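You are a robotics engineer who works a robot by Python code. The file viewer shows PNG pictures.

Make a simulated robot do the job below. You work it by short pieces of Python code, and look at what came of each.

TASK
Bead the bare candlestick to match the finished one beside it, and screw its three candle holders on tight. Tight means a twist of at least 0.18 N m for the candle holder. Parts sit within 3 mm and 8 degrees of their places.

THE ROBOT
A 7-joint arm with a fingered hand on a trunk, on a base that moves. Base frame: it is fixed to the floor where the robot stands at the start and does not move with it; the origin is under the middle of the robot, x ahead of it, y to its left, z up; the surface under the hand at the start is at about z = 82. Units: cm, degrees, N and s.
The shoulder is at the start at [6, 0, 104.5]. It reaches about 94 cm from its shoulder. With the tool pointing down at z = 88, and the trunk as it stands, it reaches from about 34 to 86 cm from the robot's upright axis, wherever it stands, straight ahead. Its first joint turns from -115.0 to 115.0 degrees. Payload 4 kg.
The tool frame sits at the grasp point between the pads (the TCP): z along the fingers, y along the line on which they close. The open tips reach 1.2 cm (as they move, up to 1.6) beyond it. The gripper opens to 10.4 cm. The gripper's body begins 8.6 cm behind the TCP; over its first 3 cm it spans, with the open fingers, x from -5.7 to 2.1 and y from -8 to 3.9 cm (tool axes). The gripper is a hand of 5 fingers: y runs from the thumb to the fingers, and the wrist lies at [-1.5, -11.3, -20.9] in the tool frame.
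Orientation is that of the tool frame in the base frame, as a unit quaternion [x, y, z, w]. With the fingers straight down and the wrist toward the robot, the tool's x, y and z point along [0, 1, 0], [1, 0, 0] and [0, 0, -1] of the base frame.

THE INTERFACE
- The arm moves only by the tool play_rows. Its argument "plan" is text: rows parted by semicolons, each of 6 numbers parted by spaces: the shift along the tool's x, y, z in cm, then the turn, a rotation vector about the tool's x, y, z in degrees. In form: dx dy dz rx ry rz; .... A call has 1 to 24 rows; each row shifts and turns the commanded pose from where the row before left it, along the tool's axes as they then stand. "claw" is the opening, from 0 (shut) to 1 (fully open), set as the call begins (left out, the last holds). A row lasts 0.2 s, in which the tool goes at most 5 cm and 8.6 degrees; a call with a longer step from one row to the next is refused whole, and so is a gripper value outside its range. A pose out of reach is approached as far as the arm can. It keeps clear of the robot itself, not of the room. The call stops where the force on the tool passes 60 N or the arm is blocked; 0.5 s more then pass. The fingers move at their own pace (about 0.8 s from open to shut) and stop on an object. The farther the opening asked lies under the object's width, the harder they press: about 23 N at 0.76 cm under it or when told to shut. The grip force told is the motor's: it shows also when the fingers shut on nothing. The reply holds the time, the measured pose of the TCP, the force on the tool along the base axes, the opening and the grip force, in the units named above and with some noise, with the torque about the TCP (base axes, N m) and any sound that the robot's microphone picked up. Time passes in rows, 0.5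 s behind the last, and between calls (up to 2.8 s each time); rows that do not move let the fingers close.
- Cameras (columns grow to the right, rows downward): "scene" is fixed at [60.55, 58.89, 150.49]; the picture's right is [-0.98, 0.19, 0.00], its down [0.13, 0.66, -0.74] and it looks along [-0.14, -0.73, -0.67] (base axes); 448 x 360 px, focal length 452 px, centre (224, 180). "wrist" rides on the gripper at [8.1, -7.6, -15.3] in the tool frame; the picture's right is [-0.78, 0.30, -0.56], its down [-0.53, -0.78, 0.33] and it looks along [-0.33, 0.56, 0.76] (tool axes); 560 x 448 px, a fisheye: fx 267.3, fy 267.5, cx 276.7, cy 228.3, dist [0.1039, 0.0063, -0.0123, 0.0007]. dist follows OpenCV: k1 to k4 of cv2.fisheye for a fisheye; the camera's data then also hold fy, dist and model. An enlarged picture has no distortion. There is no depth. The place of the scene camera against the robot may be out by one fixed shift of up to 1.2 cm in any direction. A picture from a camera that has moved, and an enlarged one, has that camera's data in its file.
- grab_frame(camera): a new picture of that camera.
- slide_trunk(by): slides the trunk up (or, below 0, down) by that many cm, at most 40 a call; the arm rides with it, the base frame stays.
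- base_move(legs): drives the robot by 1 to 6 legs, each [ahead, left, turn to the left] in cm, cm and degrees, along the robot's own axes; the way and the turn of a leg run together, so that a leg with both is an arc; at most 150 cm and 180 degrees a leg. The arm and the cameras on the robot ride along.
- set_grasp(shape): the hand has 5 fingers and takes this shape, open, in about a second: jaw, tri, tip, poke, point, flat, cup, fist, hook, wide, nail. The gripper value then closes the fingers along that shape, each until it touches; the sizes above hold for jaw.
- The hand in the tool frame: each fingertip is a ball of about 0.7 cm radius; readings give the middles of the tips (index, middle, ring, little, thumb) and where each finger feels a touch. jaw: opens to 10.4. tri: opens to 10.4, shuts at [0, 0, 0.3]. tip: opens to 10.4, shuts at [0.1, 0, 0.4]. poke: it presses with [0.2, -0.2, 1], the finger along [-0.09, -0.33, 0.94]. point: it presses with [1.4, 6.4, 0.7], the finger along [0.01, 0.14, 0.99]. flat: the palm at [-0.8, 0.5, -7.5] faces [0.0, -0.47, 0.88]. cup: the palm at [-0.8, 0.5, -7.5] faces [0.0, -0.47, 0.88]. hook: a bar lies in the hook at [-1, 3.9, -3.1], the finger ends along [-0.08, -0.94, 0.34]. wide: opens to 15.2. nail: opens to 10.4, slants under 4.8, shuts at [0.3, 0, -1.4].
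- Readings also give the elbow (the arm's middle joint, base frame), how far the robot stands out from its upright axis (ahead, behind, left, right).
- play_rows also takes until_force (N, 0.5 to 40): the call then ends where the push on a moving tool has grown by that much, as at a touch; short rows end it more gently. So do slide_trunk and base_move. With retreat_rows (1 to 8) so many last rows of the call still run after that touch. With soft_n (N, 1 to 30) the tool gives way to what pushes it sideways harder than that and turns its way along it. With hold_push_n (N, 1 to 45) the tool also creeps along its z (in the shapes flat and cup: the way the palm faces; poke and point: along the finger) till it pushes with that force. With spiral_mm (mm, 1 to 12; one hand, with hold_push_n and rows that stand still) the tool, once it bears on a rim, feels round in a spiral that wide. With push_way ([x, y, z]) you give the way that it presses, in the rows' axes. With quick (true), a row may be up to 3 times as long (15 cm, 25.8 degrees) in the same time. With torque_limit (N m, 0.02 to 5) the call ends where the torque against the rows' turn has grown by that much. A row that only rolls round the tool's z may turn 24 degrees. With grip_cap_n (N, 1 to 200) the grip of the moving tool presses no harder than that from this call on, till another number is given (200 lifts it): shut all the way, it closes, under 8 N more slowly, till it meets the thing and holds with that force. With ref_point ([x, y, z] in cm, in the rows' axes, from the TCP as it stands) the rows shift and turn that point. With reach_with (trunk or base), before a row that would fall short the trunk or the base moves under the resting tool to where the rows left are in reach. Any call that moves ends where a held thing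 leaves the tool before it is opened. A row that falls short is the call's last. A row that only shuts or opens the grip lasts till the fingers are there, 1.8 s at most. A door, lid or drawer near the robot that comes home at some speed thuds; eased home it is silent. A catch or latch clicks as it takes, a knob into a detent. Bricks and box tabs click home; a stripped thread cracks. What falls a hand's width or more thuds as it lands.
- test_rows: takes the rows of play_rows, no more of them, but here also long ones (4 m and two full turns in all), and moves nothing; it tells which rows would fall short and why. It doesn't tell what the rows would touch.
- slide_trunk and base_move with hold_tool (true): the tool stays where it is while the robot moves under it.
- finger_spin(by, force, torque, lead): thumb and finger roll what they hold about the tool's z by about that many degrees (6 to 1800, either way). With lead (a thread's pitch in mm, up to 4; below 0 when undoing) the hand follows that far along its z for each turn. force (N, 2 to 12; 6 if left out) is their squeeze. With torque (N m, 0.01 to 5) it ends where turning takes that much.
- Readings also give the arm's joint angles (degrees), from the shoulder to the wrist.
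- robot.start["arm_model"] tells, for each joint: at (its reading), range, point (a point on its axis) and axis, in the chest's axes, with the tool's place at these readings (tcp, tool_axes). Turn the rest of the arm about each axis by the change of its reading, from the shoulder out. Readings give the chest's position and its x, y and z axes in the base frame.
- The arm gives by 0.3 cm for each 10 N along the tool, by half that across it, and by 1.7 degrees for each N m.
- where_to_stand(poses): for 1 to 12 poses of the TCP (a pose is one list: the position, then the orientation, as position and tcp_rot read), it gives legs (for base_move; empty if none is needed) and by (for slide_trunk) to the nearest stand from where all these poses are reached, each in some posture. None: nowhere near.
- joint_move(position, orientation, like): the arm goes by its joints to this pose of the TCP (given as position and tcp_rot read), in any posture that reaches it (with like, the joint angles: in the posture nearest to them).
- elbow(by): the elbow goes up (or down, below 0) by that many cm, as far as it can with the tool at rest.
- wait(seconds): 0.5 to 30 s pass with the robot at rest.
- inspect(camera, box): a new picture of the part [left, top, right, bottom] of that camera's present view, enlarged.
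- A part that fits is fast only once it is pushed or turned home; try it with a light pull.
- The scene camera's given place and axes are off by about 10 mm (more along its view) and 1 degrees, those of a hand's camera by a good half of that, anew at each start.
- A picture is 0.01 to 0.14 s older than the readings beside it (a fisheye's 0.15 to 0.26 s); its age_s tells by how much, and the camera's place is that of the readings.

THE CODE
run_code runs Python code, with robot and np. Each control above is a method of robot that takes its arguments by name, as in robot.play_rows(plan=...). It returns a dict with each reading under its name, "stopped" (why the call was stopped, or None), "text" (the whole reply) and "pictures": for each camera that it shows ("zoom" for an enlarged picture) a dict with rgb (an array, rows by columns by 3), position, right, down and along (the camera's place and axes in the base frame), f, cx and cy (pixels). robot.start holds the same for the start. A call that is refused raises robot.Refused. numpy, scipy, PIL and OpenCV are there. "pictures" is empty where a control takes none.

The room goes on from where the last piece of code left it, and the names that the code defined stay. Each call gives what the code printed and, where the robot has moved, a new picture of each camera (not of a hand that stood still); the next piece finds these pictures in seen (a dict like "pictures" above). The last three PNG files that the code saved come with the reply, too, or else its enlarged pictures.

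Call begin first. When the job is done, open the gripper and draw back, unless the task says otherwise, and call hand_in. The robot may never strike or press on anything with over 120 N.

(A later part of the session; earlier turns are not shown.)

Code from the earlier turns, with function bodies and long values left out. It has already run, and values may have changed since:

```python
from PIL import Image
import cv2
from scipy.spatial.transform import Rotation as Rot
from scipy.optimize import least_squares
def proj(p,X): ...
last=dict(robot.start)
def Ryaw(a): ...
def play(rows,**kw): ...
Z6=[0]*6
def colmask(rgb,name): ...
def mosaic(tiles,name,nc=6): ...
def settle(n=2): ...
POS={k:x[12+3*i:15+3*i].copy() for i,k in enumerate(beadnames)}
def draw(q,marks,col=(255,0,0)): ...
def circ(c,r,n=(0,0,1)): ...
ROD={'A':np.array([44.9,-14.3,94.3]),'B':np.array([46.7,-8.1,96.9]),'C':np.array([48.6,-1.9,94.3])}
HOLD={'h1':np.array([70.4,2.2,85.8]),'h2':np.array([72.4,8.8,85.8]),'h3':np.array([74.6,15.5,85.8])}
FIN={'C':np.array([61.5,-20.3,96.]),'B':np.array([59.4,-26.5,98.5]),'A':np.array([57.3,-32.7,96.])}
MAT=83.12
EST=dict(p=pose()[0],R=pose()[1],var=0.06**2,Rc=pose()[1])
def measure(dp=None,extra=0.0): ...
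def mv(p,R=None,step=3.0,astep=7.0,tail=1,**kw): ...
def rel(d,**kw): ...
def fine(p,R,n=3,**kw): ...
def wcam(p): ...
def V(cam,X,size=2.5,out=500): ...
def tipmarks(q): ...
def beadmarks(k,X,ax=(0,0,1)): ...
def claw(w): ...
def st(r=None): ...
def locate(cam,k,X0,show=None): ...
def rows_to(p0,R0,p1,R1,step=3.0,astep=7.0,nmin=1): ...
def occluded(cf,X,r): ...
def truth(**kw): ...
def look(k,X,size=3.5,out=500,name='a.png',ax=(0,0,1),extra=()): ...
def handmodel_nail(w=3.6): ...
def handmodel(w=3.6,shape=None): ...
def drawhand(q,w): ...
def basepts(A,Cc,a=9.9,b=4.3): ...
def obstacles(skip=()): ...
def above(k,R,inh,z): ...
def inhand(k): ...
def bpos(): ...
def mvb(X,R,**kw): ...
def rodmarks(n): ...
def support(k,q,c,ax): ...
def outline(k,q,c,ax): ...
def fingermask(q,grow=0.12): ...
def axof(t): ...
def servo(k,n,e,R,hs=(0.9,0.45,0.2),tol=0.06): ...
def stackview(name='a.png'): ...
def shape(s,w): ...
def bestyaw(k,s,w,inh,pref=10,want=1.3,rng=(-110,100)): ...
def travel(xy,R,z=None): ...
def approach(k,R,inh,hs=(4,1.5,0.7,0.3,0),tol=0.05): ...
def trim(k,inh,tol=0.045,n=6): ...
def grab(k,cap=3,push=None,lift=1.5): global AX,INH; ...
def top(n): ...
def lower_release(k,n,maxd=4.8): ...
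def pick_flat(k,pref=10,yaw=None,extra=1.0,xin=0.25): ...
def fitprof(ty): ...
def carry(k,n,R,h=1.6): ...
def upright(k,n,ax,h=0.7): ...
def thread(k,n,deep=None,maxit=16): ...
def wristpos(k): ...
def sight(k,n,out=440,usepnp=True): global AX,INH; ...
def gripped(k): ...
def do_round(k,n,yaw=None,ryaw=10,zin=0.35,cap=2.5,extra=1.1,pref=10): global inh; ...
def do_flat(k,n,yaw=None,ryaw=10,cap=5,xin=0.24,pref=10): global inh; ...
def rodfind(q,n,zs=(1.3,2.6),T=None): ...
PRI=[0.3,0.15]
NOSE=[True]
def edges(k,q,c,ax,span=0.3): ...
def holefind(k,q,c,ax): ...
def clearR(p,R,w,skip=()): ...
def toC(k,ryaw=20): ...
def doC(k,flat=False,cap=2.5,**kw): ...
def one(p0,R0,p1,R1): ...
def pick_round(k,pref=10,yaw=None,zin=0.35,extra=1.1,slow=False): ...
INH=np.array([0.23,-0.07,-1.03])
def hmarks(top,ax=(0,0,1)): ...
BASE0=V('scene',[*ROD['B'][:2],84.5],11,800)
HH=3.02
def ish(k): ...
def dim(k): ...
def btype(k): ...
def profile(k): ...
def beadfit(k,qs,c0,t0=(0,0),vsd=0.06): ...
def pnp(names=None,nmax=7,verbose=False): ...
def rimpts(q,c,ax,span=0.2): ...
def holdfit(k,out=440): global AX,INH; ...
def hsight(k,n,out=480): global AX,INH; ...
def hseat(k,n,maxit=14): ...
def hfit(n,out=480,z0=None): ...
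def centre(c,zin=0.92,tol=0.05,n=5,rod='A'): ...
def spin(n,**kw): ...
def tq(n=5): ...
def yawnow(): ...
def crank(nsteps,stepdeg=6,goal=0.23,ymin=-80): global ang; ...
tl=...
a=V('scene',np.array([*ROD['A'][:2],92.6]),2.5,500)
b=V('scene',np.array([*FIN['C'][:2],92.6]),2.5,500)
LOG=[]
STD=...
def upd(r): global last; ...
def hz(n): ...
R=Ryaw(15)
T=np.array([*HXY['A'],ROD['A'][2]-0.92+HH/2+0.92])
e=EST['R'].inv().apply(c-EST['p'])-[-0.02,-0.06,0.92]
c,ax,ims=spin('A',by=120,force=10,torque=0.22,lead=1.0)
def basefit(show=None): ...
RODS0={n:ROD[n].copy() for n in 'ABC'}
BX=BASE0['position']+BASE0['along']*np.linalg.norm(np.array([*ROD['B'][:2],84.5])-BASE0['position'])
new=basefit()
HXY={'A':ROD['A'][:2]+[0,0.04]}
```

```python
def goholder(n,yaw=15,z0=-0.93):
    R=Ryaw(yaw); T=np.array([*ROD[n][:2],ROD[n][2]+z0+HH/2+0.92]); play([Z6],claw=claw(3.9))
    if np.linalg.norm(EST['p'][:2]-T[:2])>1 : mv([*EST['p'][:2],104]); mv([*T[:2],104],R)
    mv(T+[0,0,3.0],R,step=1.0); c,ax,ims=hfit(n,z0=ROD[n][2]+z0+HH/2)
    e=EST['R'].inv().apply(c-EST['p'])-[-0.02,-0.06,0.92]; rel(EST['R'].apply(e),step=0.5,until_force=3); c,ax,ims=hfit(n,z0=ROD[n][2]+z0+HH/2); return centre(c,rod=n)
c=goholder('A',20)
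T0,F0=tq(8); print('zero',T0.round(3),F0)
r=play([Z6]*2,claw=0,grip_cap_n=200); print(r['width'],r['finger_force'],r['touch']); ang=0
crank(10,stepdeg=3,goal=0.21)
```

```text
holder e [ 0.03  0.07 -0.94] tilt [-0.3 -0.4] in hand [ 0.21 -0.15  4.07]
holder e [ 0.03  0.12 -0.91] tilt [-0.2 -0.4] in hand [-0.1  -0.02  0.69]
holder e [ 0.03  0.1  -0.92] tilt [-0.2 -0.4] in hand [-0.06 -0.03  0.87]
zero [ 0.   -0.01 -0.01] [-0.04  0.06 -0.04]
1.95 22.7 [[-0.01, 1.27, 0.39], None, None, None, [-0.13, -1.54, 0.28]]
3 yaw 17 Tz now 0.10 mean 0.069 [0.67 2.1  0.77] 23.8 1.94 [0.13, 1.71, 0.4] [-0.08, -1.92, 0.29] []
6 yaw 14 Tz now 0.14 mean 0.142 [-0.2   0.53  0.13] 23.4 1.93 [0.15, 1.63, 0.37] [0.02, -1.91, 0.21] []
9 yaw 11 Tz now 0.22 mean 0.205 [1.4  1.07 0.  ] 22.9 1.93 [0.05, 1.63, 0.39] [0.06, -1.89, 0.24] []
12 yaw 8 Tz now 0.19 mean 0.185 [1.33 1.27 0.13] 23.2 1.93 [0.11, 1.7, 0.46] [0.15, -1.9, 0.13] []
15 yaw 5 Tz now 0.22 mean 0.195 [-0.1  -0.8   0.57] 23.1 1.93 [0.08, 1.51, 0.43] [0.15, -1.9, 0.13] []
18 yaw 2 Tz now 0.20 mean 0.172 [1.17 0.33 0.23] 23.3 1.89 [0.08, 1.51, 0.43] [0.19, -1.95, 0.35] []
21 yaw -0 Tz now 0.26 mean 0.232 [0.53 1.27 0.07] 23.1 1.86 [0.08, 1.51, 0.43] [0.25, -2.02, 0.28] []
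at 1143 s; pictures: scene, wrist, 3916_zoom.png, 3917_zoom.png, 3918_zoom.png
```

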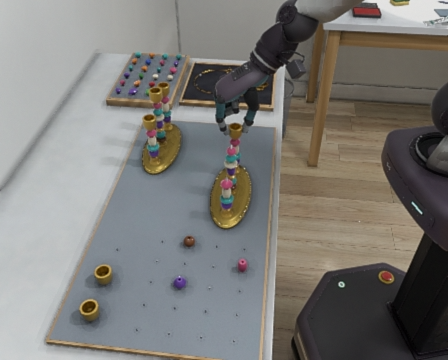

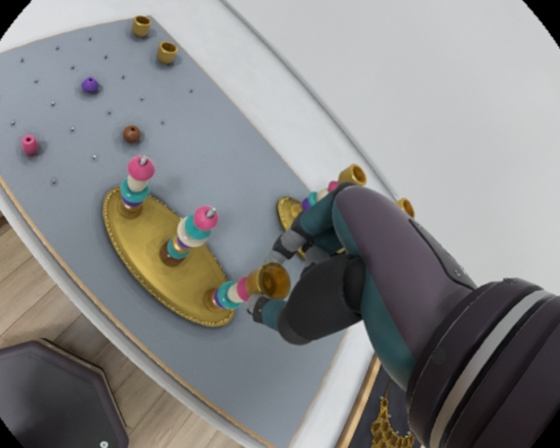

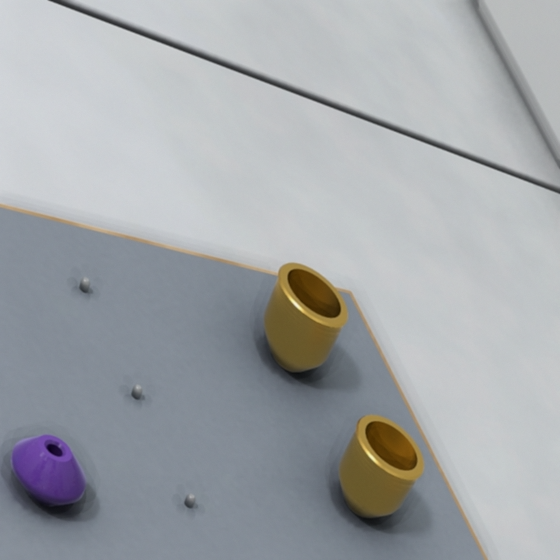

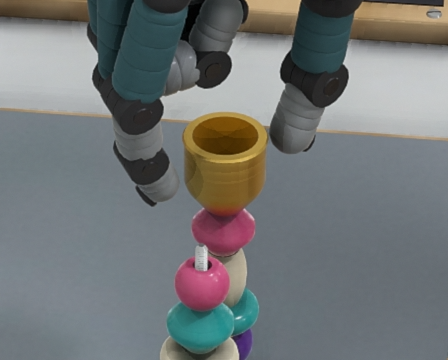

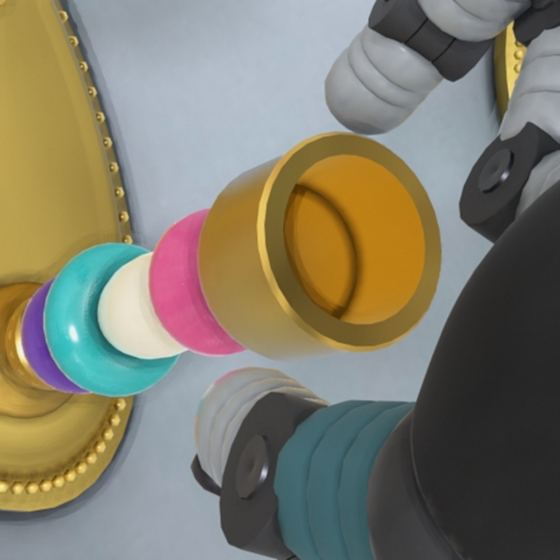

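```python
new=basefit(); T,F=tq(8); print((T-T0).round(3),F)
crank(5,stepdeg=4,goal=0.25); new=basefit(); T,F=tq(6); print((T-T0).round(3),F)
q=V('scene',np.array([*ROD['A'][:2],94]),3,400); Image.fromarray(q['rgb']).save('a.png')
```

```text
base shift [ 0.06 -0.09] turn -0.81 71
[0.01 0.02 0.21] [0.64 1.06 0.61]
25 yaw -5 Tz now 0.26 mean 0.202 [0.8  1.63 0.7 ] 23.1 1.88 [0.08, 1.51, 0.43] [0.25, -2.02, 0.28] []
29 yaw -9 Tz now 0.20 mean 0.212 [-0.3 -0.5  0.9] 23.0 1.88 [0.08, 1.51, 0.43] [0.09, -1.94, 0.31] []
33 yaw -13 Tz now 0.24 mean 0.232 [0.5  2.33 1.1 ] 22.1 1.88 [0.08, 1.51, 0.43] [0.09, -1.94, 0.31] []
37 yaw -16 Tz now 0.26 mean 0.255 [0.03 0.7  1.33] 22.6 1.88 [0.08, 1.51, 0.43] [0.09, -1.94, 0.31] []
base shift [ 0.06 -0.09] turn -1.08 73
[-0.    0.01  0.24] [-0.45  0.03  0.95]
at 1156 s; pictures: scene, wrist, a.png
```

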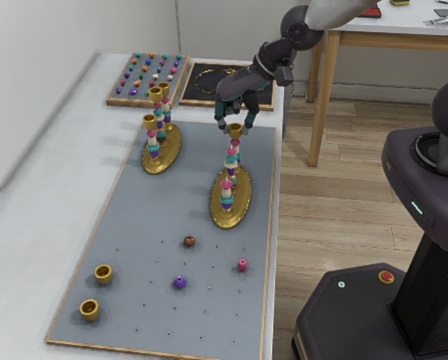

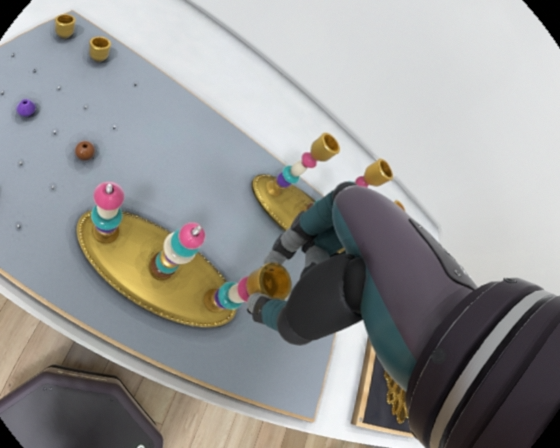

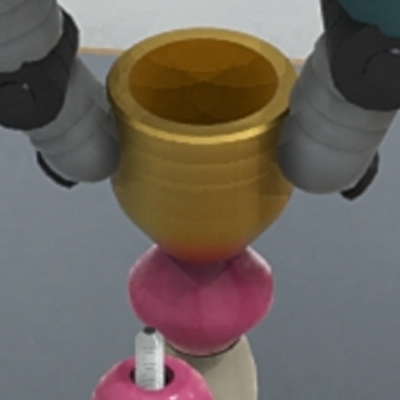

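```python
r=play([Z6]*2,claw=claw(3.9)); measure(np.zeros(3)); rel([0,0,4],step=0.8,until_force=3); mv([*EST['p'][:2],104])
k='h2'; inh=pick_round(k,yaw=0,zin=0.35+HH/2-0.95,extra=1.1)
new=basefit()
for n in 'ABC': ROD[n]=new[n]
print(ROD)
qs=[V(c,POS[k],3.5,400) for c in('scene','wrist')]; mosaic([draw(q,tipmarks(q)+hmarks(HOLD[k])) for q in qs],'a.png')
ims=grab(k,cap=6,lift=0.8); print(gripped(k))
if gripped(k):
    R=Ryaw(20); T=ROD['C']+[5,1,HH/2+2.0]-R.apply(INH); mv([*EST['p'][:2],101]); mv([*T[:2],101],R); mv(T,R,step=1.2); truth(); i1=holdfit(k)
    NOSE[0]=True; PRI[:]=[0.1,0.03]
    mvb(ROD['C']+[0,0,HH/2+1.25],R,step=1.2); e,ax,ims=hsight(k,'C',out=440); mosaic(i1+ims,'b.png',4)
```

```text
4 [ 0.03 -0.03  4.21] | 1.8 [-0.13 -0.01  1.73] | 0.7 [-0.02 -0.13  0.68] | 0.25 [0.07 0.13 0.29] | [0.06 0.14 0.13] | [-0.02  0.05 -0.02] | 
base shift [ 0.06 -0.08] turn -1.00 73
{'A': array([ 44.8 , -14.37,  94.13]), 'B': array([46.9 , -8.11, 96.63]), 'C': array([49.01, -1.85, 94.11])}
shut 1178.5 2.44 6.7 [0.0, 0.8, -0.6]
inh [-0.08 -0.08  0.88] tilt [-4.8  1.1] w 2.44 ff 6.7 tips [0.01, 1.7, 0.49] [-0.01, -2.05, 0.28] touch [[-0.01, 1.16, 0.4], [-0.01, -1.5, 0.26]]
inh [-0.16  0.01  0.96] tilt [-4.6  1.1] w 2.52 ff 5.6 tips [0.01, 1.7, 0.49] [-0.01, -2.05, 0.28] touch [[0.11, 1.22, 0.45], [0.0, -1.52, 0.16]]
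True
inh [-0.04 -0.1   0.83] tilt [-3.5 -1.6] w 2.52 ff 6.6 tips [0.01, 1.7, 0.49] [-0.01, -2.05, 0.28] touch [[0.08, 1.22, 0.48], [0.03, -1.47, 0.15]]
e [0.06 0.12 1.37] tilt [-3.5 -2. ] inh [-0.02 -0.11  0.77] rod w -0.01 w 2.52
at 1187 s; pictures: scene, wrist, a.png, b.png
```

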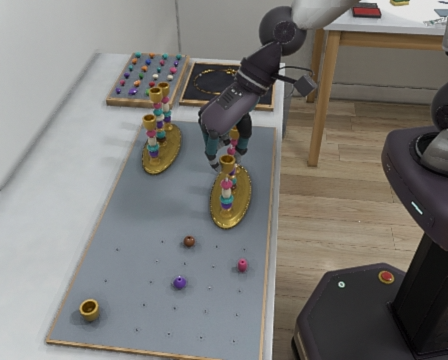

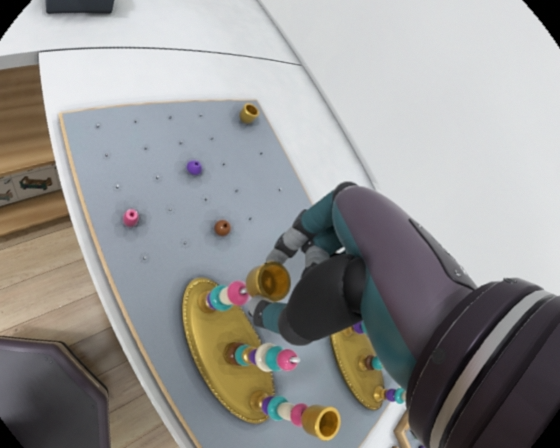

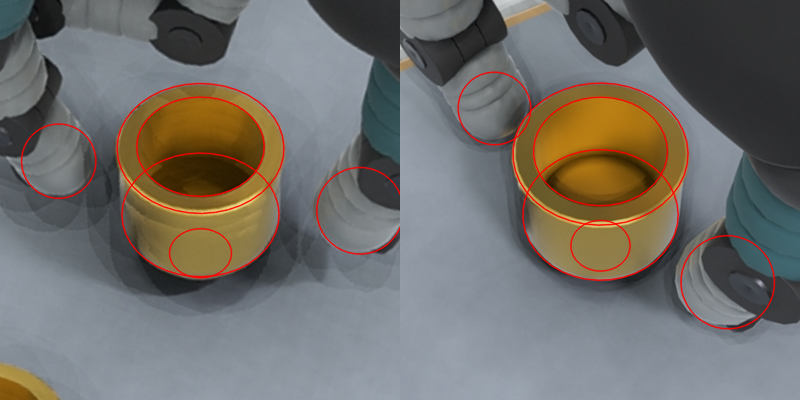

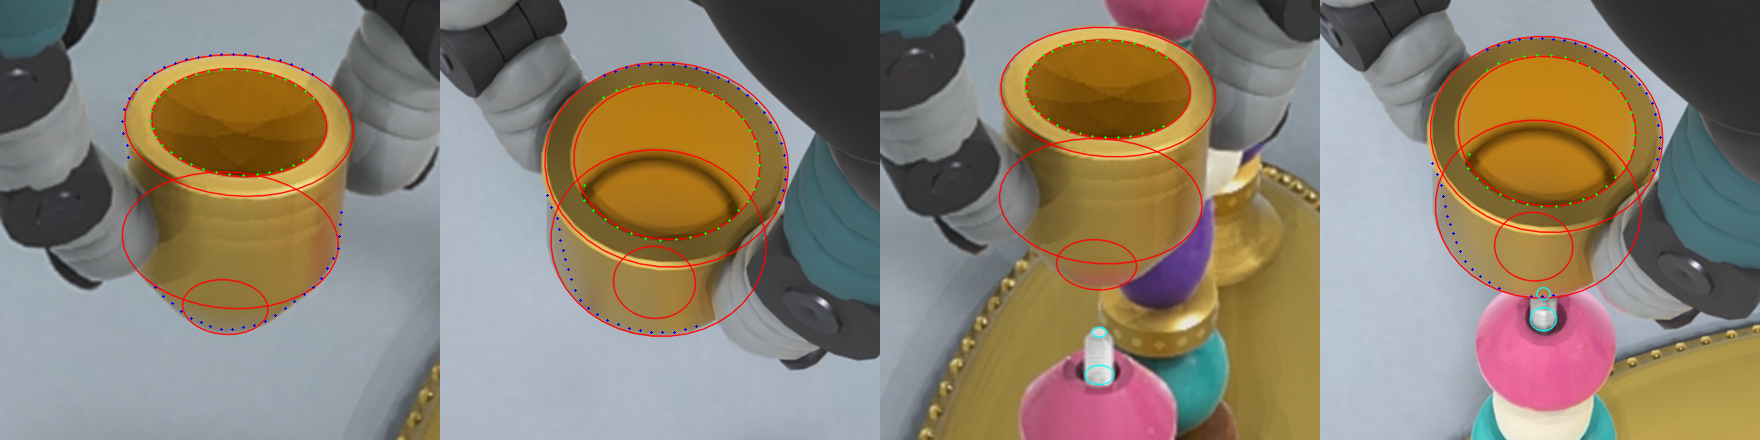

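```python
upright(k,'C',ax,h=1.15)
def hseat(k,n,maxit=16):
    e,ax,ims=hsight(k,n)
    for i in range(maxit):
        off=np.hypot(*e[:2])
        if e[2]>0.7: dz=0.45-e[2]
        elif e[2]>0.25: dz=0.1-e[2]
        elif e[2]>-0.2: dz=-0.18 if off<0.07 else 0
        else: dz=-0.18
        g=0.8 if e[2]>-0.3 else 0.3
        r=rel([-g*e[0],-g*e[1],dz],step=0.3 if e[2]>0.25 else 0.12,until_force=2.2,tail=0); 
        if e[2]<0.25: r2=settle(2); F=r2.get('mean force')
        else: F=r['force']
        print('  t',r['clock'],'F',F,end=' '); e,ax,ims=hsight(k,n)
        if e[2]<0.05 and (r['stopped'] or F[2]>0.2): break
        if e[2]<-0.66: break
    return e,ax,ims
e,ax,ims=hseat(k,'C'); mosaic(ims,'a.png')
```

```text
e [ 0.01 -0.02  0.96] tilt [-0.6 -0.1] inh [-0.05 -0.06  0.89] rod w -0.03 w 2.52
  t 1190.0 F [-0.3, -0.8, -0.9] e [0.01 0.03 0.43] tilt [-0.8 -0.3] inh [-0.05 -0.05  0.87] rod w -0.03 w 2.52
  t 1190.8 F [0.0, 0.2, 0.4] e [-0.04  0.01  0.11] tilt [-0.6 -0.2] inh [-0.04 -0.07  0.85] rod w -0.03 w 2.52
  t 1191.7 F [0.09, 0.47, -0.72] e [-0.   -0.01 -0.06] tilt [-0.6 -0.3] inh [-0.05 -0.06  0.83] rod w -0.03 w 2.52
  t 1193.1 F [-0.04, 0.33, -0.4] e [-0.01 -0.04 -0.32] tilt [-0.9 -0.1] inh [-0.06 -0.05  0.84] rod w -0.03 w 2.52
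  t 1194.4 F [0.08, 0.35, -0.05] e [-0.01 -0.05 -0.45] tilt [-1.   0.6] inh [-0.06 -0.06  0.83] rod w -0.03 w 2.52
  t 1195.9 F [0.32, 0.41, -0.74] e [ 0.01 -0.05 -0.61] tilt [-1.2  0.6] inh [-0.07 -0.05  0.82] rod w -0.03 w 2.52
STOP stopped in row 3: the force on the tool changed by as much as was asked; the commanded pose now lies on the row's line, as far along as the tool got
  t 1197.4 F [-0.21, -1.77, -0.82] e [ 0.05 -0.04 -0.7 ] tilt [-0.9 -0.2] inh [-0.12 -0.07  0.83] rod w -0.03 w 2.3
at 1198 s; pictures: scene, wrist, a.png
```

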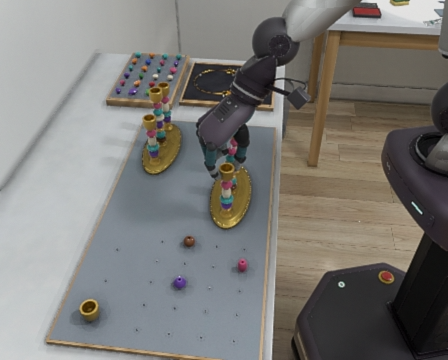

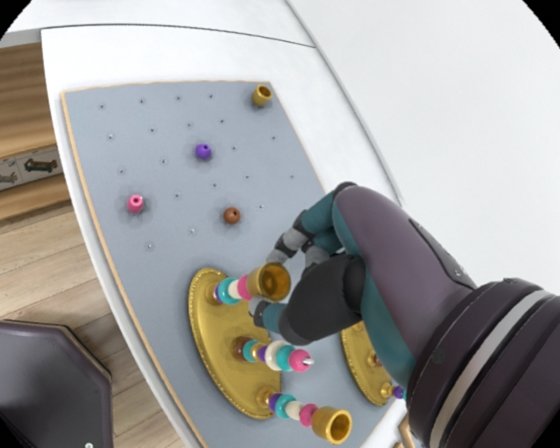

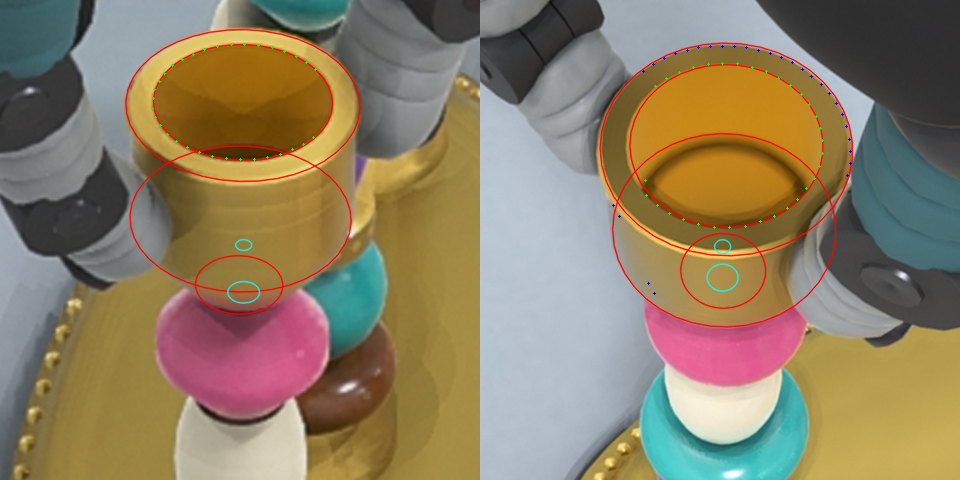

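```python
r=play([Z6]*2,claw=claw(3.7)); measure(np.zeros(3)); PRI[:]=[0.2,0.02]
mv(EST['p'],Ryaw(20),astep=3,until_force=3); c,ax,ims=hfit('C'); c=centre(c,rod='C')
print([round(clearR(EST['p'],Ryaw(y),3.5,('C',)),1) for y in range(-60,61,15)])
HXY['C']=ROD['C'][:2].copy(); print(hz('C'))
c,ax,ims=spin('C',by=450,force=6,torque=0.07,lead=1.0); print(hz('C'),yawnow()); mosaic(ims,'a.png',2)
```

```text
holder e [ 0.04  0.02 -0.65] tilt [-0.4 -0.2] in hand [-0.12 -0.05  0.76]
holder e [ 0.04  0.01 -0.66] tilt [-0.5 -0.1] in hand [-0.19 -0.08  0.85]
holder e [ 0.04  0.03 -0.64] tilt [-0.5 -0.2] in hand [-0.06 -0.08  0.93]
[3.1, 3.4, 3.8, 4.0, 4.3, 3.6, 3.0, 2.4, 2.1]
(-0.655, -0.012)
  >> ['fingers rolled: 448.0', 'strokes: 11']
1226.8 ['force: [0.3, 0.1, 0.1]', 'mean force: [0.6, 0.12, 0.11]', 'wrist_torque: [0.0, 0.0, 0.01]', 'width: 2.99', 'fingers rolled: 448.0', 'strokes: 11']
holder e [ 0.03  0.03 -0.76] tilt [-0.4 -0.3] in hand [-0.03 -0.06  0.94]
(-0.775, -0.009) 19.79054010258038
at 1227 s; pictures: scene, wrist, a.png
```

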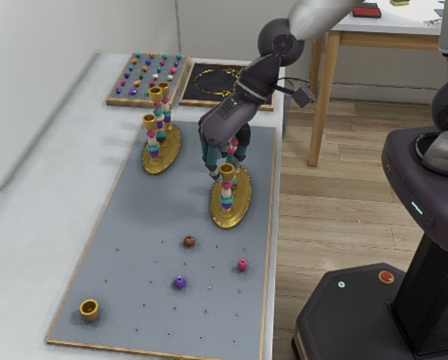

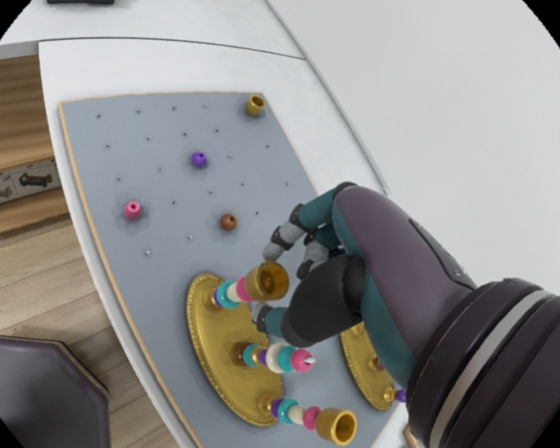

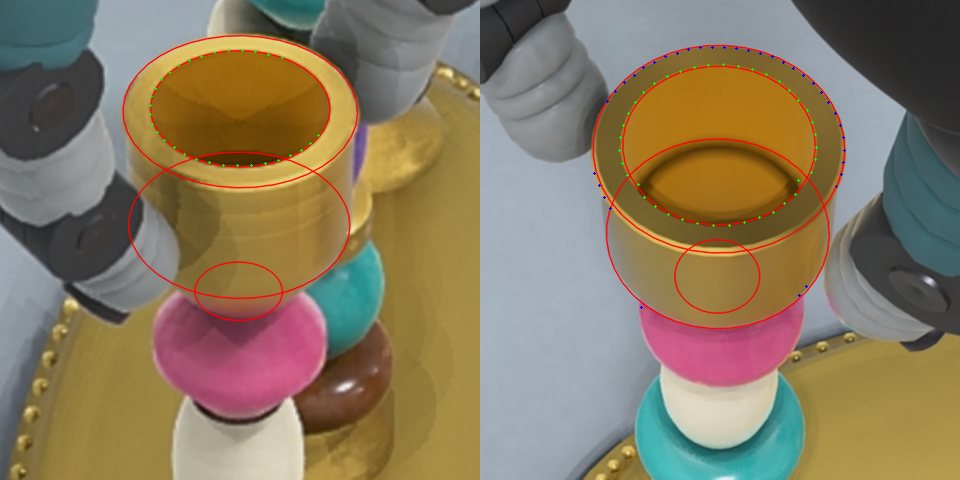

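```python
c,ax,ims=spin('C',by=450,force=8,torque=0.09,lead=1.0); print(hz('C'),yawnow())
if 'stopped' not in last['text']:
    c,ax,ims=spin('C',by=240,force=10,torque=0.10,lead=1.0); print(hz('C'),yawnow())
mosaic(ims,'a.png',2)
```

```text
>> ['fingers rolled: 448.0', 'strokes: 12']
1253.5 ['force: [-0.1, -0.2, 0.5]', 'mean force: [-1.22, -0.73, 0.0]', 'wrist_torque: [0.02, 0.03, 0.02]', 'width: 2.97', 'fingers rolled: 448.0', 'strokes: 12']
holder e [ 0.03  0.03 -0.89] tilt [-0.4 -0.4] in hand [-0.   -0.07  0.98]
(-0.899, -0.011) 19.79054010258038
  >> ['fingers rolled: 221.0', 'strokes: 7', 'stopped: the twist at the wrist rose to the torque asked for']
1290.0 ['force: [-0.1, -0.2, 0.6]', 'mean force: [0.17, -0.47, -0.19]', 'wrist_torque: [-0.04, -0.01, 0.0]', 'width: 3.38', 'fingers rolled: 221.0', 'strokes: 7', 'stopped: the twist at the wrist rose to the torque asked for']
holder e [ 0.03  0.03 -0.91] tilt [-0.6  0. ] in hand [ 0.17 -0.14  1.01]
(-0.931, -0.002) 38.048094439999446
at 1290 s; pictures: scene, wrist, a.png
```

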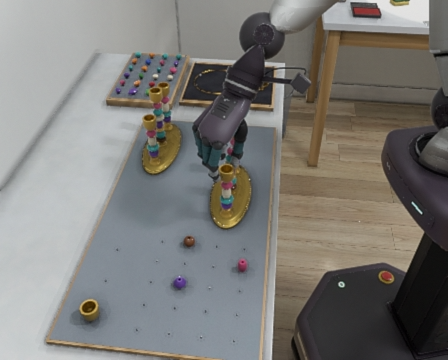

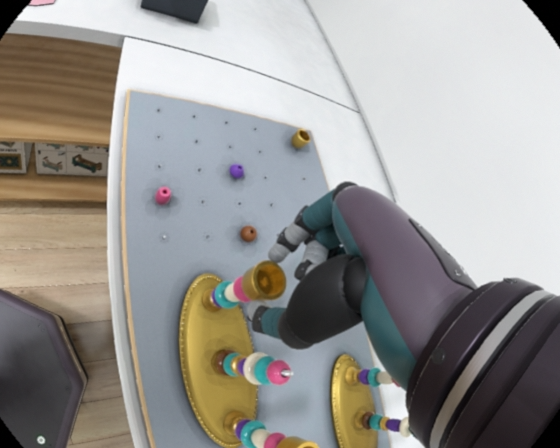

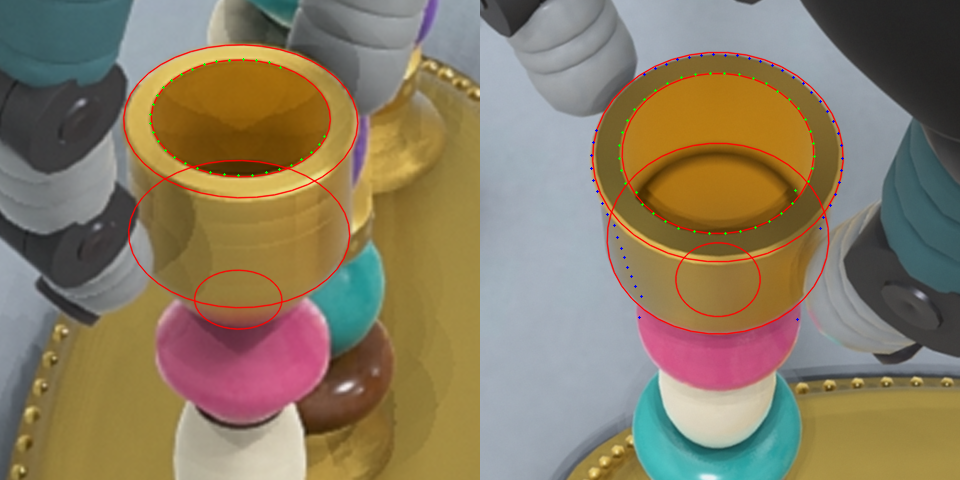

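```python
r=play([Z6]*2,claw=claw(3.8)); mv(EST['p'],Ryaw(38),until_force=3); c,ax,ims=hfit('C'); c=centre(c,rod='C')
T0,F0=tq(8); print('zero',T0.round(3),F0)
r=play([Z6]*2,claw=0,grip_cap_n=200); print(r['width'],r['finger_force'],r['touch']); ang=0
crank(16,stepdeg=5,goal=0.245,ymin=-50); new=basefit(); T,F=tq(8); print((T-T0).round(3),F)
q=V('scene',np.array([*ROD['C'][:2],94]),3,400); Image.fromarray(q['rgb']).save('a.png')
```

```text
holder e [ 0.06  0.08 -0.87] tilt [-0.9 -0.1] in hand [ 0.16 -0.11  0.97]
holder e [ 0.05  0.05 -0.9 ] tilt [-0.8 -0.2] in hand [ 0.1  -0.07  0.9 ]
holder e [ 0.05  0.04 -0.91] tilt [-0.9 -0.3] in hand [-0.   -0.01  0.93]
holder e [ 0.06  0.04 -0.91] tilt [-0.9 -0.2] in hand [-0.08  0.04  0.95]
holder e [ 0.05  0.04 -0.91] tilt [-0.9 -0.2] in hand [-0.07 -0.11  0.95]
holder e [ 0.04  0.04 -0.91] tilt [-0.8 -0.2] in hand [-0.07 -0.07  0.91]
zero [ 0. -0. -0.] [-0.02  0.03 -0.09]
2.11 22.6 [[-0.1, 1.35, 0.38], None, None, None, [0.05, -1.43, 0.22]]
5 yaw 33 Tz now 0.08 mean 0.064 [-2.3   2.07 -0.07] 23.2 2.09 [-0.09, 1.61, 0.37] [-0.12, -1.88, 0.2] []
10 yaw 28 Tz now 0.15 mean 0.084 [-1.87  0.9   0.27] 22.7 2.09 [0.27, 1.58, 0.38] [0.03, -2.04, 0.19] []
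15 yaw 23 Tz now 0.10 mean 0.130 [0.23 0.67 0.1 ] 22.9 1.95 [-0.01, 1.54, 0.43] [0.03, -2.04, 0.19] []
20 yaw 18 Tz now 0.15 mean 0.137 [ 0.07 -0.8  -0.13] 23.2 1.95 [-0.01, 1.54, 0.43] [0.03, -2.04, 0.19] []
25 yaw 13 Tz now 0.08 mean 0.110 [-0.97 -1.63 -2.83] 23.0 1.95 [0.07, 1.66, 0.43] [-0.11, -1.96, 0.2] []
30 yaw 8 Tz now 0.10 mean 0.157 [ 0.87 -3.63 -0.27] 23.2 2.03 [0.01, 1.61, 0.4] [0.17, -1.97, 0.29] []
35 yaw 3 Tz now 0.09 mean 0.144 [-0.4  -3.   -0.53] 23.3 2.01 [0.23, 1.62, 0.33] [0.17, -1.99, 0.36] []
40 yaw -2 Tz now 0.16 mean 0.184 [ 0.43 -4.57  0.03] 23.0 2.02 [0.23, 1.62, 0.33] [0.19, -1.9, 0.22] []
40 yaw -2 Tz now 0.12 mean 0.144 [ 1.3 -4.  -0.1] 23.1 2.05 [0.34, 1.73, 0.39] [0.31, -1.91, 0.21] []
40 yaw -2 Tz now 0.18 mean 0.174 [-0.07 -1.9   0.1 ] 23.3 2.05 [0.35, 1.65, 0.43] [0.35, -1.89, 0.33] []
45 yaw -7 Tz now 0.18 mean 0.140 [ 2.17 -1.3  -3.43] 22.8 2.05 [0.33, 1.7, 0.39] [0.4, -1.84, 0.19] []
50 yaw -12 Tz now 0.17 mean 0.170 [-0.07 -0.33  2.2 ] 23.2 2.07 [0.33, 1.7, 0.39] [0.22, -1.89, 0.25] []
55 yaw -17 Tz now 0.16 mean 0.154 [-2.57  0.4  -0.23] 22.9 2.07 [0.41, 1.62, 0.4] [0.33, -1.85, 0.33] []
60 yaw -22 Tz now 0.18 mean 0.164 [-2.07  1.13  0.03] 23.2 2.07 [0.41, 1.62, 0.4] [0.33, -1.88, 0.3] []
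65 yaw -26 Tz now 0.21 mean 0.154 [ 1.2  -0.1   1.73] 23.5 2.07 [0.28, 1.69, 0.44] [0.36, -1.96, 0.23] []
70 yaw -32 Tz now 0.20 mean 0.140 [-0.23  1.97  1.23] 22.8 2.07 [0.28, 1.62, 0.44] [0.5, -1.84, 0.4] []
base shift [ 0.05 -0.04] turn -1.39 69
[ 0.03 -0.01  0.1 ] [0.86 3.66 1.22]
at 1336 s; pictures: scene, wrist, a.png
```

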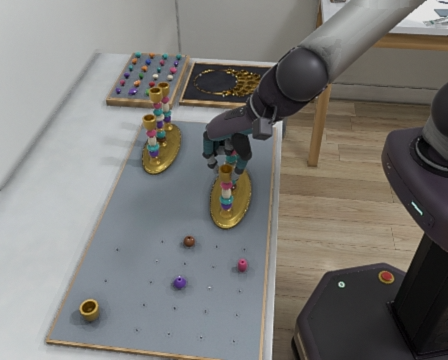

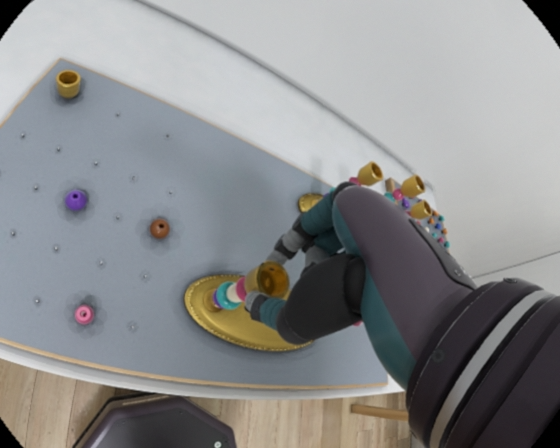

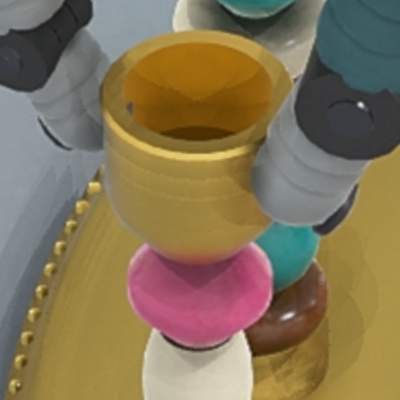

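```python
def regrip(n,yaw=25,z0=-0.95):
    global T0,F0,ang,c
    r=play([Z6]*2,claw=claw(3.9)); measure(np.zeros(3))
    rel([0,0,3],step=0.8,until_force=3)
    new=basefit()
    for m in 'ABC': ROD[m]=new[m]
    c=goholder(n,yaw,z0); T0,F0=tq(8); print('zero',T0.round(3),F0,hz(n))
    r=play([Z6]*2,claw=0,grip_cap_n=200); print(r['width'],r['finger_force'],r['touch']); ang=0
regrip('C',25); crank(8,stepdeg=4,goal=0.24,ymin=-50); T,F=tq(6); print((T-T0).round(3),F); new=basefit()
q=V('scene',np.array([*ROD['C'][:2],94]),3,400); Image.fromarray(q['rgb']).save('a.png')
```

```text
base shift [ 0.05 -0.05] turn -1.41 72
holder e [ 0.03  0.03 -0.93] tilt [-0.4 -0.3] in hand [0.08 0.25 3.9 ]
holder e [ 0.04  0.03 -0.93] tilt [-0.5 -0.3] in hand [ 0.07 -0.07  1.  ]
holder e [ 0.04  0.02 -0.93] tilt [-0.5 -0.1] in hand [ 0.06 -0.07  0.95]
holder e [ 0.03  0.03 -0.93] tilt [-0.4 -0.1] in hand [ 0.   -0.09  0.89]
zero [ 0.   -0.    0.02] [0.16 0.2  0.14] (-0.963, -0.041)
1.99 22.7 [[0.08, 1.14, 0.41], None, None, None, [0.03, -1.45, 0.31]]
4 yaw 21 Tz now 0.00 mean 0.021 [-0.2  -2.03 -3.17] 22.7 1.95 [0.01, 1.59, 0.36] [-0.16, -1.98, 0.29] []
8 yaw 17 Tz now 0.11 mean 0.088 [-1.5  -1.83 -0.93] 23.4 1.93 [0.01, 1.59, 0.36] [-0.11, -2.0, 0.31] []
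12 yaw 13 Tz now 0.16 mean 0.165 [ 0.5   0.83 -0.6 ] 23.5 1.84 [0.01, 1.59, 0.36] [0.03, -2.03, 0.32] []
16 yaw 9 Tz now 0.18 mean 0.148 [ 1.4  -0.33 -3.97] 23.7 1.84 [0.01, 1.59, 0.36] [0.03, -2.03, 0.32] []
20 yaw 5 Tz now 0.20 mean 0.191 [ 2.43  0.13 -2.23] 22.8 1.88 [0.01, 1.59, 0.36] [0.08, -1.86, 0.3] []
24 yaw 1 Tz now 0.21 mean 0.158 [ 0.47 -0.37 -0.9 ] 22.7 1.83 [0.01, 1.59, 0.36] [0.14, -2.03, 0.23] []
28 yaw -3 Tz now 0.16 mean 0.158 [ 1.53 -0.63 -1.33] 23.0 1.83 [0.01, 1.59, 0.36] [0.07, -1.87, 0.29] []
32 yaw -7 Tz now 0.21 mean 0.148 [ 1.27 -0.6  -0.87] 23.0 1.83 [0.01, 1.59, 0.36] [-0.04, -1.92, 0.34] []
[ 0.   -0.04  0.15] [ 1.5  -2.02 -0.42]
base shift [ 0.04 -0.04] turn -1.49 71
at 1372 s; pictures: scene, wrist, a.png
```

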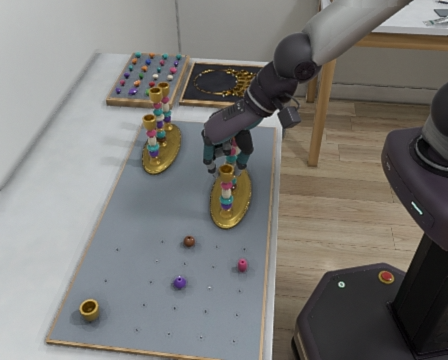

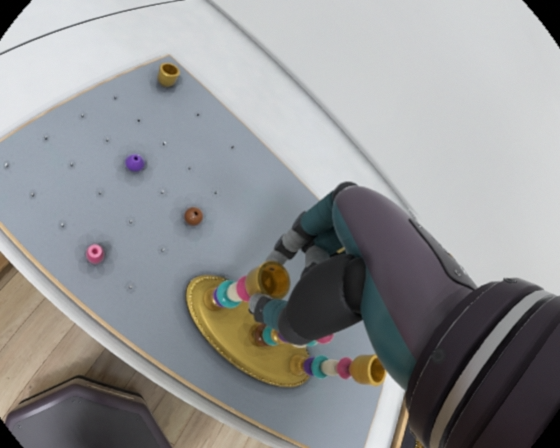

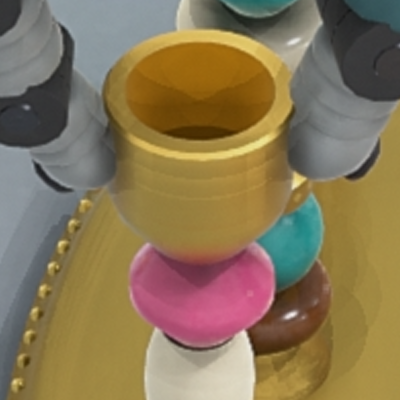

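```python
r=play([Z6]*2,claw=claw(3.9)); measure(np.zeros(3)); rel([0,0,3],step=0.8,until_force=3)
def updrods():
    new=basefit()
    for m in 'ABC': ROD[m]=new[m]; HXY[m]=ROD[m][:2]+[0,0.03]
updrods(); c=goholder('C',10,-0.95); print(hz('C'))
c,ax,ims=spin('C',by=90,force=12,torque=0.26,lead=1.0); print(yawnow()); updrods(); print(hz('C')); mosaic(ims,'a.png',2)
```

```text
base shift [ 0.04 -0.04] turn -1.49 72
holder e [ 0.03  0.04 -0.94] tilt [-0.3 -0.4] in hand [-0.01 -0.03  3.93]
holder e [ 0.02  0.02 -0.93] tilt [-0.2  0.1] in hand [ 0.07 -0.05  1.05]
holder e [ 0.02 -0.04 -0.91] tilt [-0.2  1.1] in hand [-0.03 -0.08  0.87]
(-0.923, -0.016)
  >> ['fingers rolled: 56.0', 'strokes: 2', 'stopped: the grip shut on nothing']
1402.7 ['force: [-2.8, -0.6, 0.6]', 'mean force: [-2.75, 0.22, 0.27]', 'wrist_torque: [-0.02, 0.02, 0.0]', 'width: 0.0', 'fingers rolled: 56.0', 'strokes: 2', 'stopped: the grip shut on nothing']
holder e [ 0.02  0.09 -0.7 ] tilt [-0.1  0. ] in hand [-0.21 -0.07  0.44]
71.11292510056502
base shift [ 0.47 -0.57] turn -5.79 26
(-1.006, 0.022)
at 1403 s; pictures: scene, wrist, a.png
```

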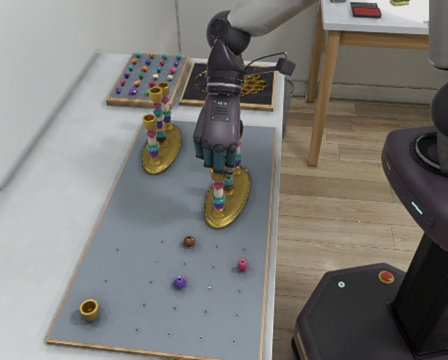

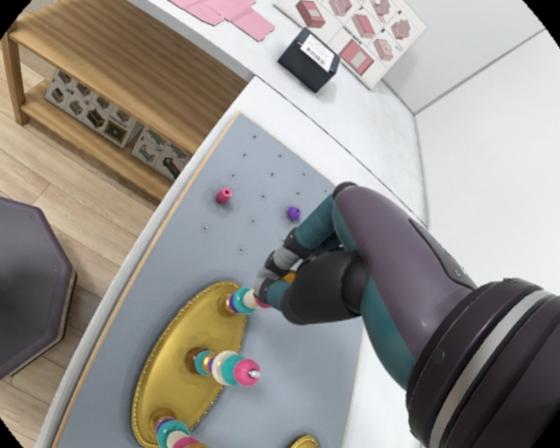

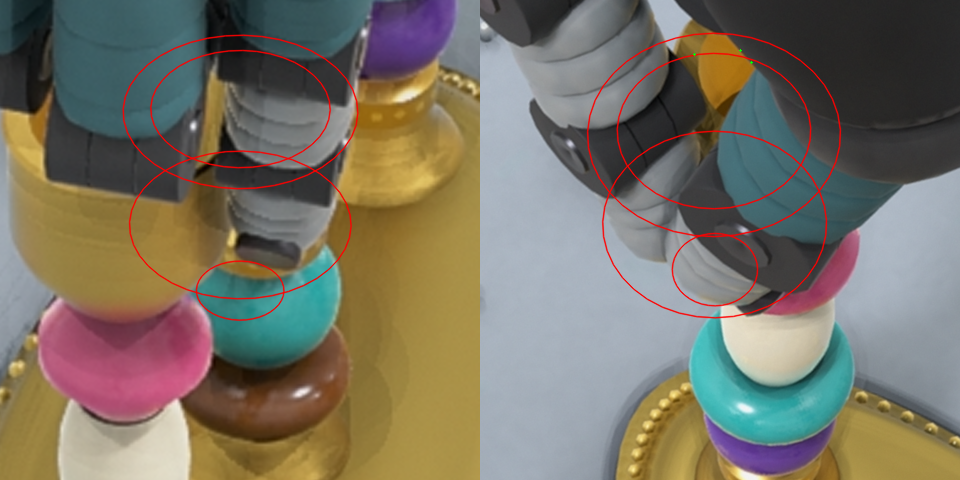

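```python
tl=[V('scene',np.array([47.5,-6,89]),12,500)['rgb']]
print(last.get('touch'),last['fingertips'])
for i in range(3):
    r=rel([-0.35,0,0],step=0.1); T,F=tq(3); print(F,last.get('touch'))
    if np.abs(F).max()<0.7 and i>0: break
tl.append(V('scene',np.array([47.5,-6,89]),12,500)['rgb']); mosaic(tl,'a.png')
```

```text
None [[0.29, 0.29, 0.31], [-0.83, -0.36, -5.11], [-2.53, -0.66, -5.9], [-3.61, -0.76, -6.61], [0.21, -0.66, 0.33]]
STOP stopped in row 5: the held thing left the tool; the commanded pose is now the measured one
[-1.87 -0.8   0.7 ] None
[-0.27 -0.2  -0.67] None
at 1408 s; pictures: scene, wrist, a.png
```

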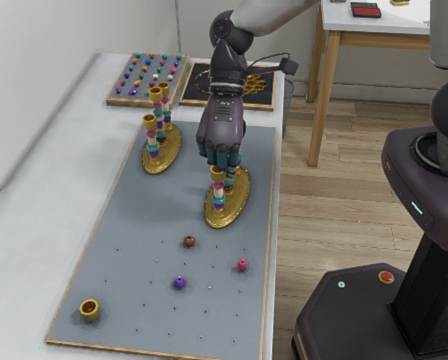

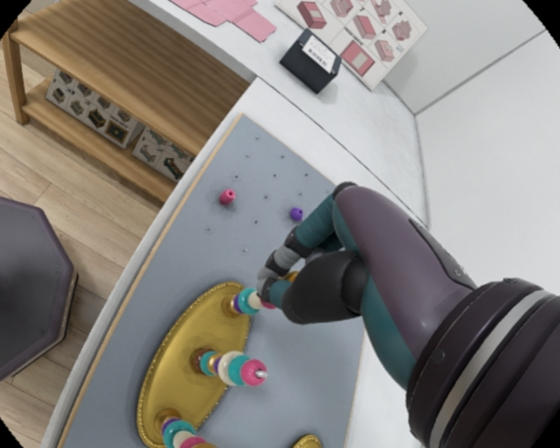

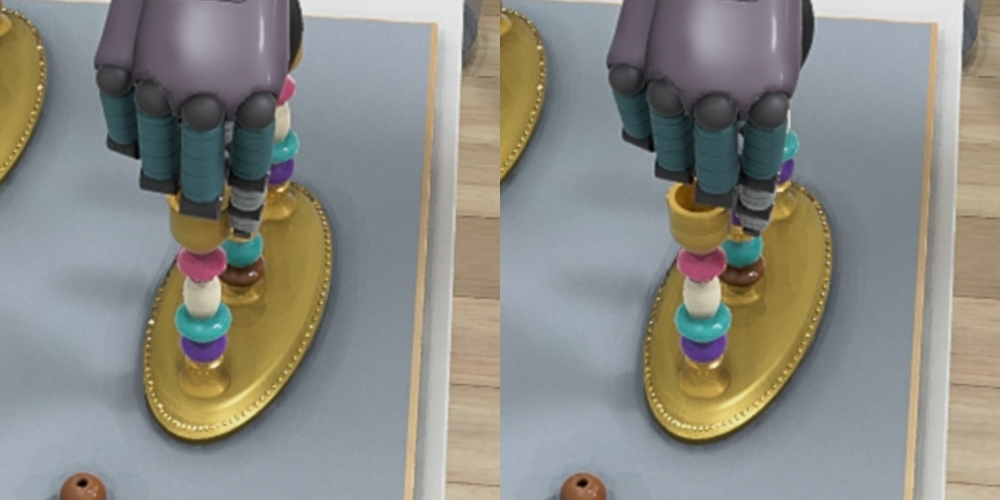

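```python
rel([-0.3,0,0],step=0.15); rel([0,0,4],step=0.6,until_force=3); mv([*EST['p'][:2],104],claw=claw(3.9)); mv([50,-6,104],Ryaw(0))
BP=[0.6,-0.5,-7.0]
def basefit():
    q=V('scene',BX,11,800); u=(RODS0['C']-RODS0['A'])[:2]; u/=np.linalg.norm(u); v=np.array([u[1],-u[0]]); c=RODS0['B'][:2]
    s=np.arange(-0.9,0.9,0.02); TT=np.radians(np.r_[-150:151:4])
    def edge(q,bp):
        f=colmask(q['rgb'],'h1').astype(np.float32); E=[]; M=Rot.from_euler('z',bp[2],degrees=True).as_matrix()[:2,:2]; cc=c+bp[:2]
        for t in TT:
            p=cc+M@(9.8*np.cos(t)*u+4.2*np.sin(t)*v); n=M@(np.cos(t)/9.8*u+np.sin(t)/4.2*v); n/=np.linalg.norm(n)
            uv=np.array([proj(q,[*(p+x*n),MAT+0.4]) for x in s],np.float32); g=cv2.remap(f,uv[None,:,0],uv[None,:,1],cv2.INTER_LINEAR)[0]
            ok=g[:10].mean()>0.15 and g[-10:].mean()<0.03; w=np.clip((g-g[-10:].mean())/(0.5*(g[:10].mean()-g[-10:].mean())),0,1)
            E.append((s[0]+0.02*w.sum() if ok else np.nan,*n,np.cross(np.r_[p-cc,0],np.r_[n,0])[2]))
        return np.array(E)
    E0=edge(BASE0,np.zeros(3)); bp=np.array(BP,float)
    for it in range(3):
        E1=edge(q,bp); d=E1[:,0]-E0[:,0]; m=np.isfinite(d)
        x=least_squares(lambda x:(E1[m,1:]@x-d[m])/0.03,np.zeros(3),loss='soft_l1').x; bp+=[x[0],x[1],np.degrees(x[2])]
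    BP[:]=bp; print('base shift',bp[:2].round(3),'turn %.2f'%bp[2],m.sum()); Rz=Rot.from_euler('z',bp[2],degrees=True)
    return {n:RODS0['B']+Rz.apply(RODS0[n]-RODS0['B'])+[bp[0],bp[1],0] for n in 'ABC'}
updrods(); print(ROD); NOSE[0]=True; print(hz('A'),hz('C')); truth(verbose=True)
qs=[V(c,ROD['B']-[0,0,5],10,640) for c in('scene','wrist')]
mosaic([draw(q,[circ(ROD['B'],0.1)]+[circ(ROD[n]+[0,0,HH-0.95],1.1) for n in 'AC']) for q in qs],'a.png')
```

```text
base shift [ 0.73 -0.06] turn -8.47 65
{'A': array([ 44.68, -14.02,  94.13]), 'B': array([47.57, -8.09, 96.63]), 'C': array([50.48, -2.16, 94.11])}
(-0.96, 0.024) (-0.907, -0.038)
['brownS', 'pinkO', 'purpB', 'h3'] res [0.   0.01 0.02 0.01] sd [0.05 0.05 0.07 0.13 0.13 0.06]
at 1416 s; pictures: scene, wrist, a.png
```

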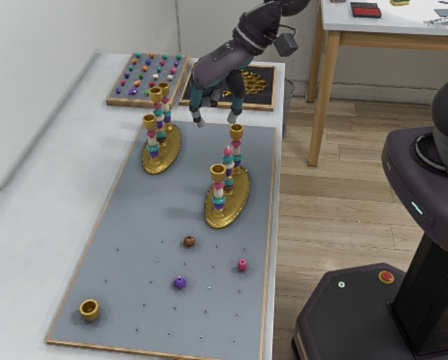

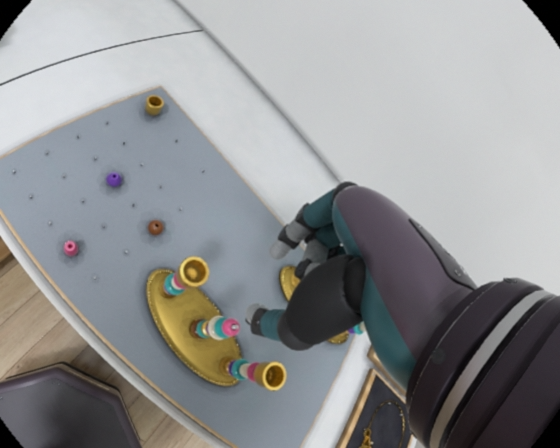

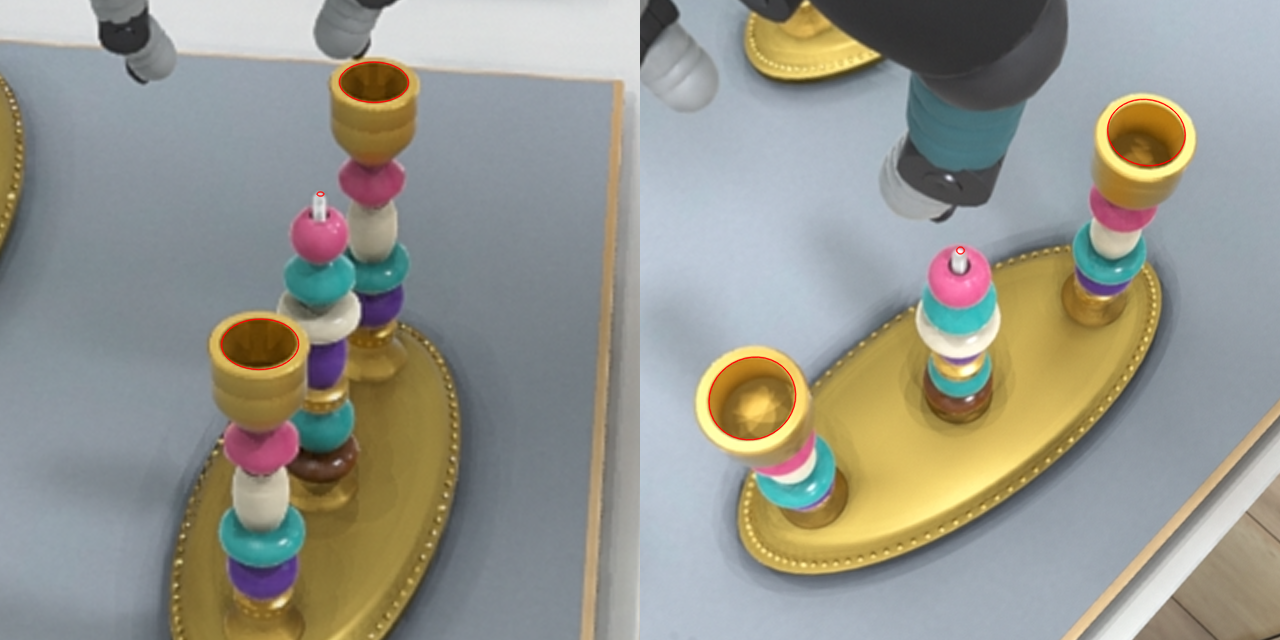

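```python
mv([58,4,104],Ryaw(0)); mv([58,6,99],Ryaw(0)); tl=[]
for s in('tri','jaw'):
    r=upd(robot.set_grasp(shape=s))
    for w in(4.0,2.2):
        r=play([Z6]*3,claw=claw(w)); measure(np.zeros(3)); print(s,r['width'],r['fingertips'])
    for c in('scene','wrist'): tl.append(V(c,EST['p']+[0,-1,1],5.5,400)['rgb'])
mosaic(tl,'a.png',4)
```

```text
tri 3.78 [[0.7, 2.61, 0.36], [-0.91, 2.65, 0.38], [-2.5, -0.6, -5.52], [-3.61, -0.79, -6.14], [0.05, -2.68, 0.29]]
tri 1.99 [[0.78, 1.76, 0.4], [-0.94, 1.7, 0.35], [-2.5, -0.6, -5.52], [-3.51, -0.73, -6.19], [0.01, -1.75, 0.32]]
jaw 3.85 [[0.56, 2.67, 0.36], [-1.08, 2.65, 0.4], [-2.78, 2.81, 0.0], [-4.3, 3.03, -1.24], [0.04, -2.65, 0.37]]
jaw 2.07 [[0.53, 1.29, 0.19], [-1.09, 1.53, 0.22], [-2.76, 1.87, -0.02], [-4.22, 2.02, -1.19], [0.18, -0.62, -0.03]]
at 1428 s; pictures: scene, wrist, a.png
```

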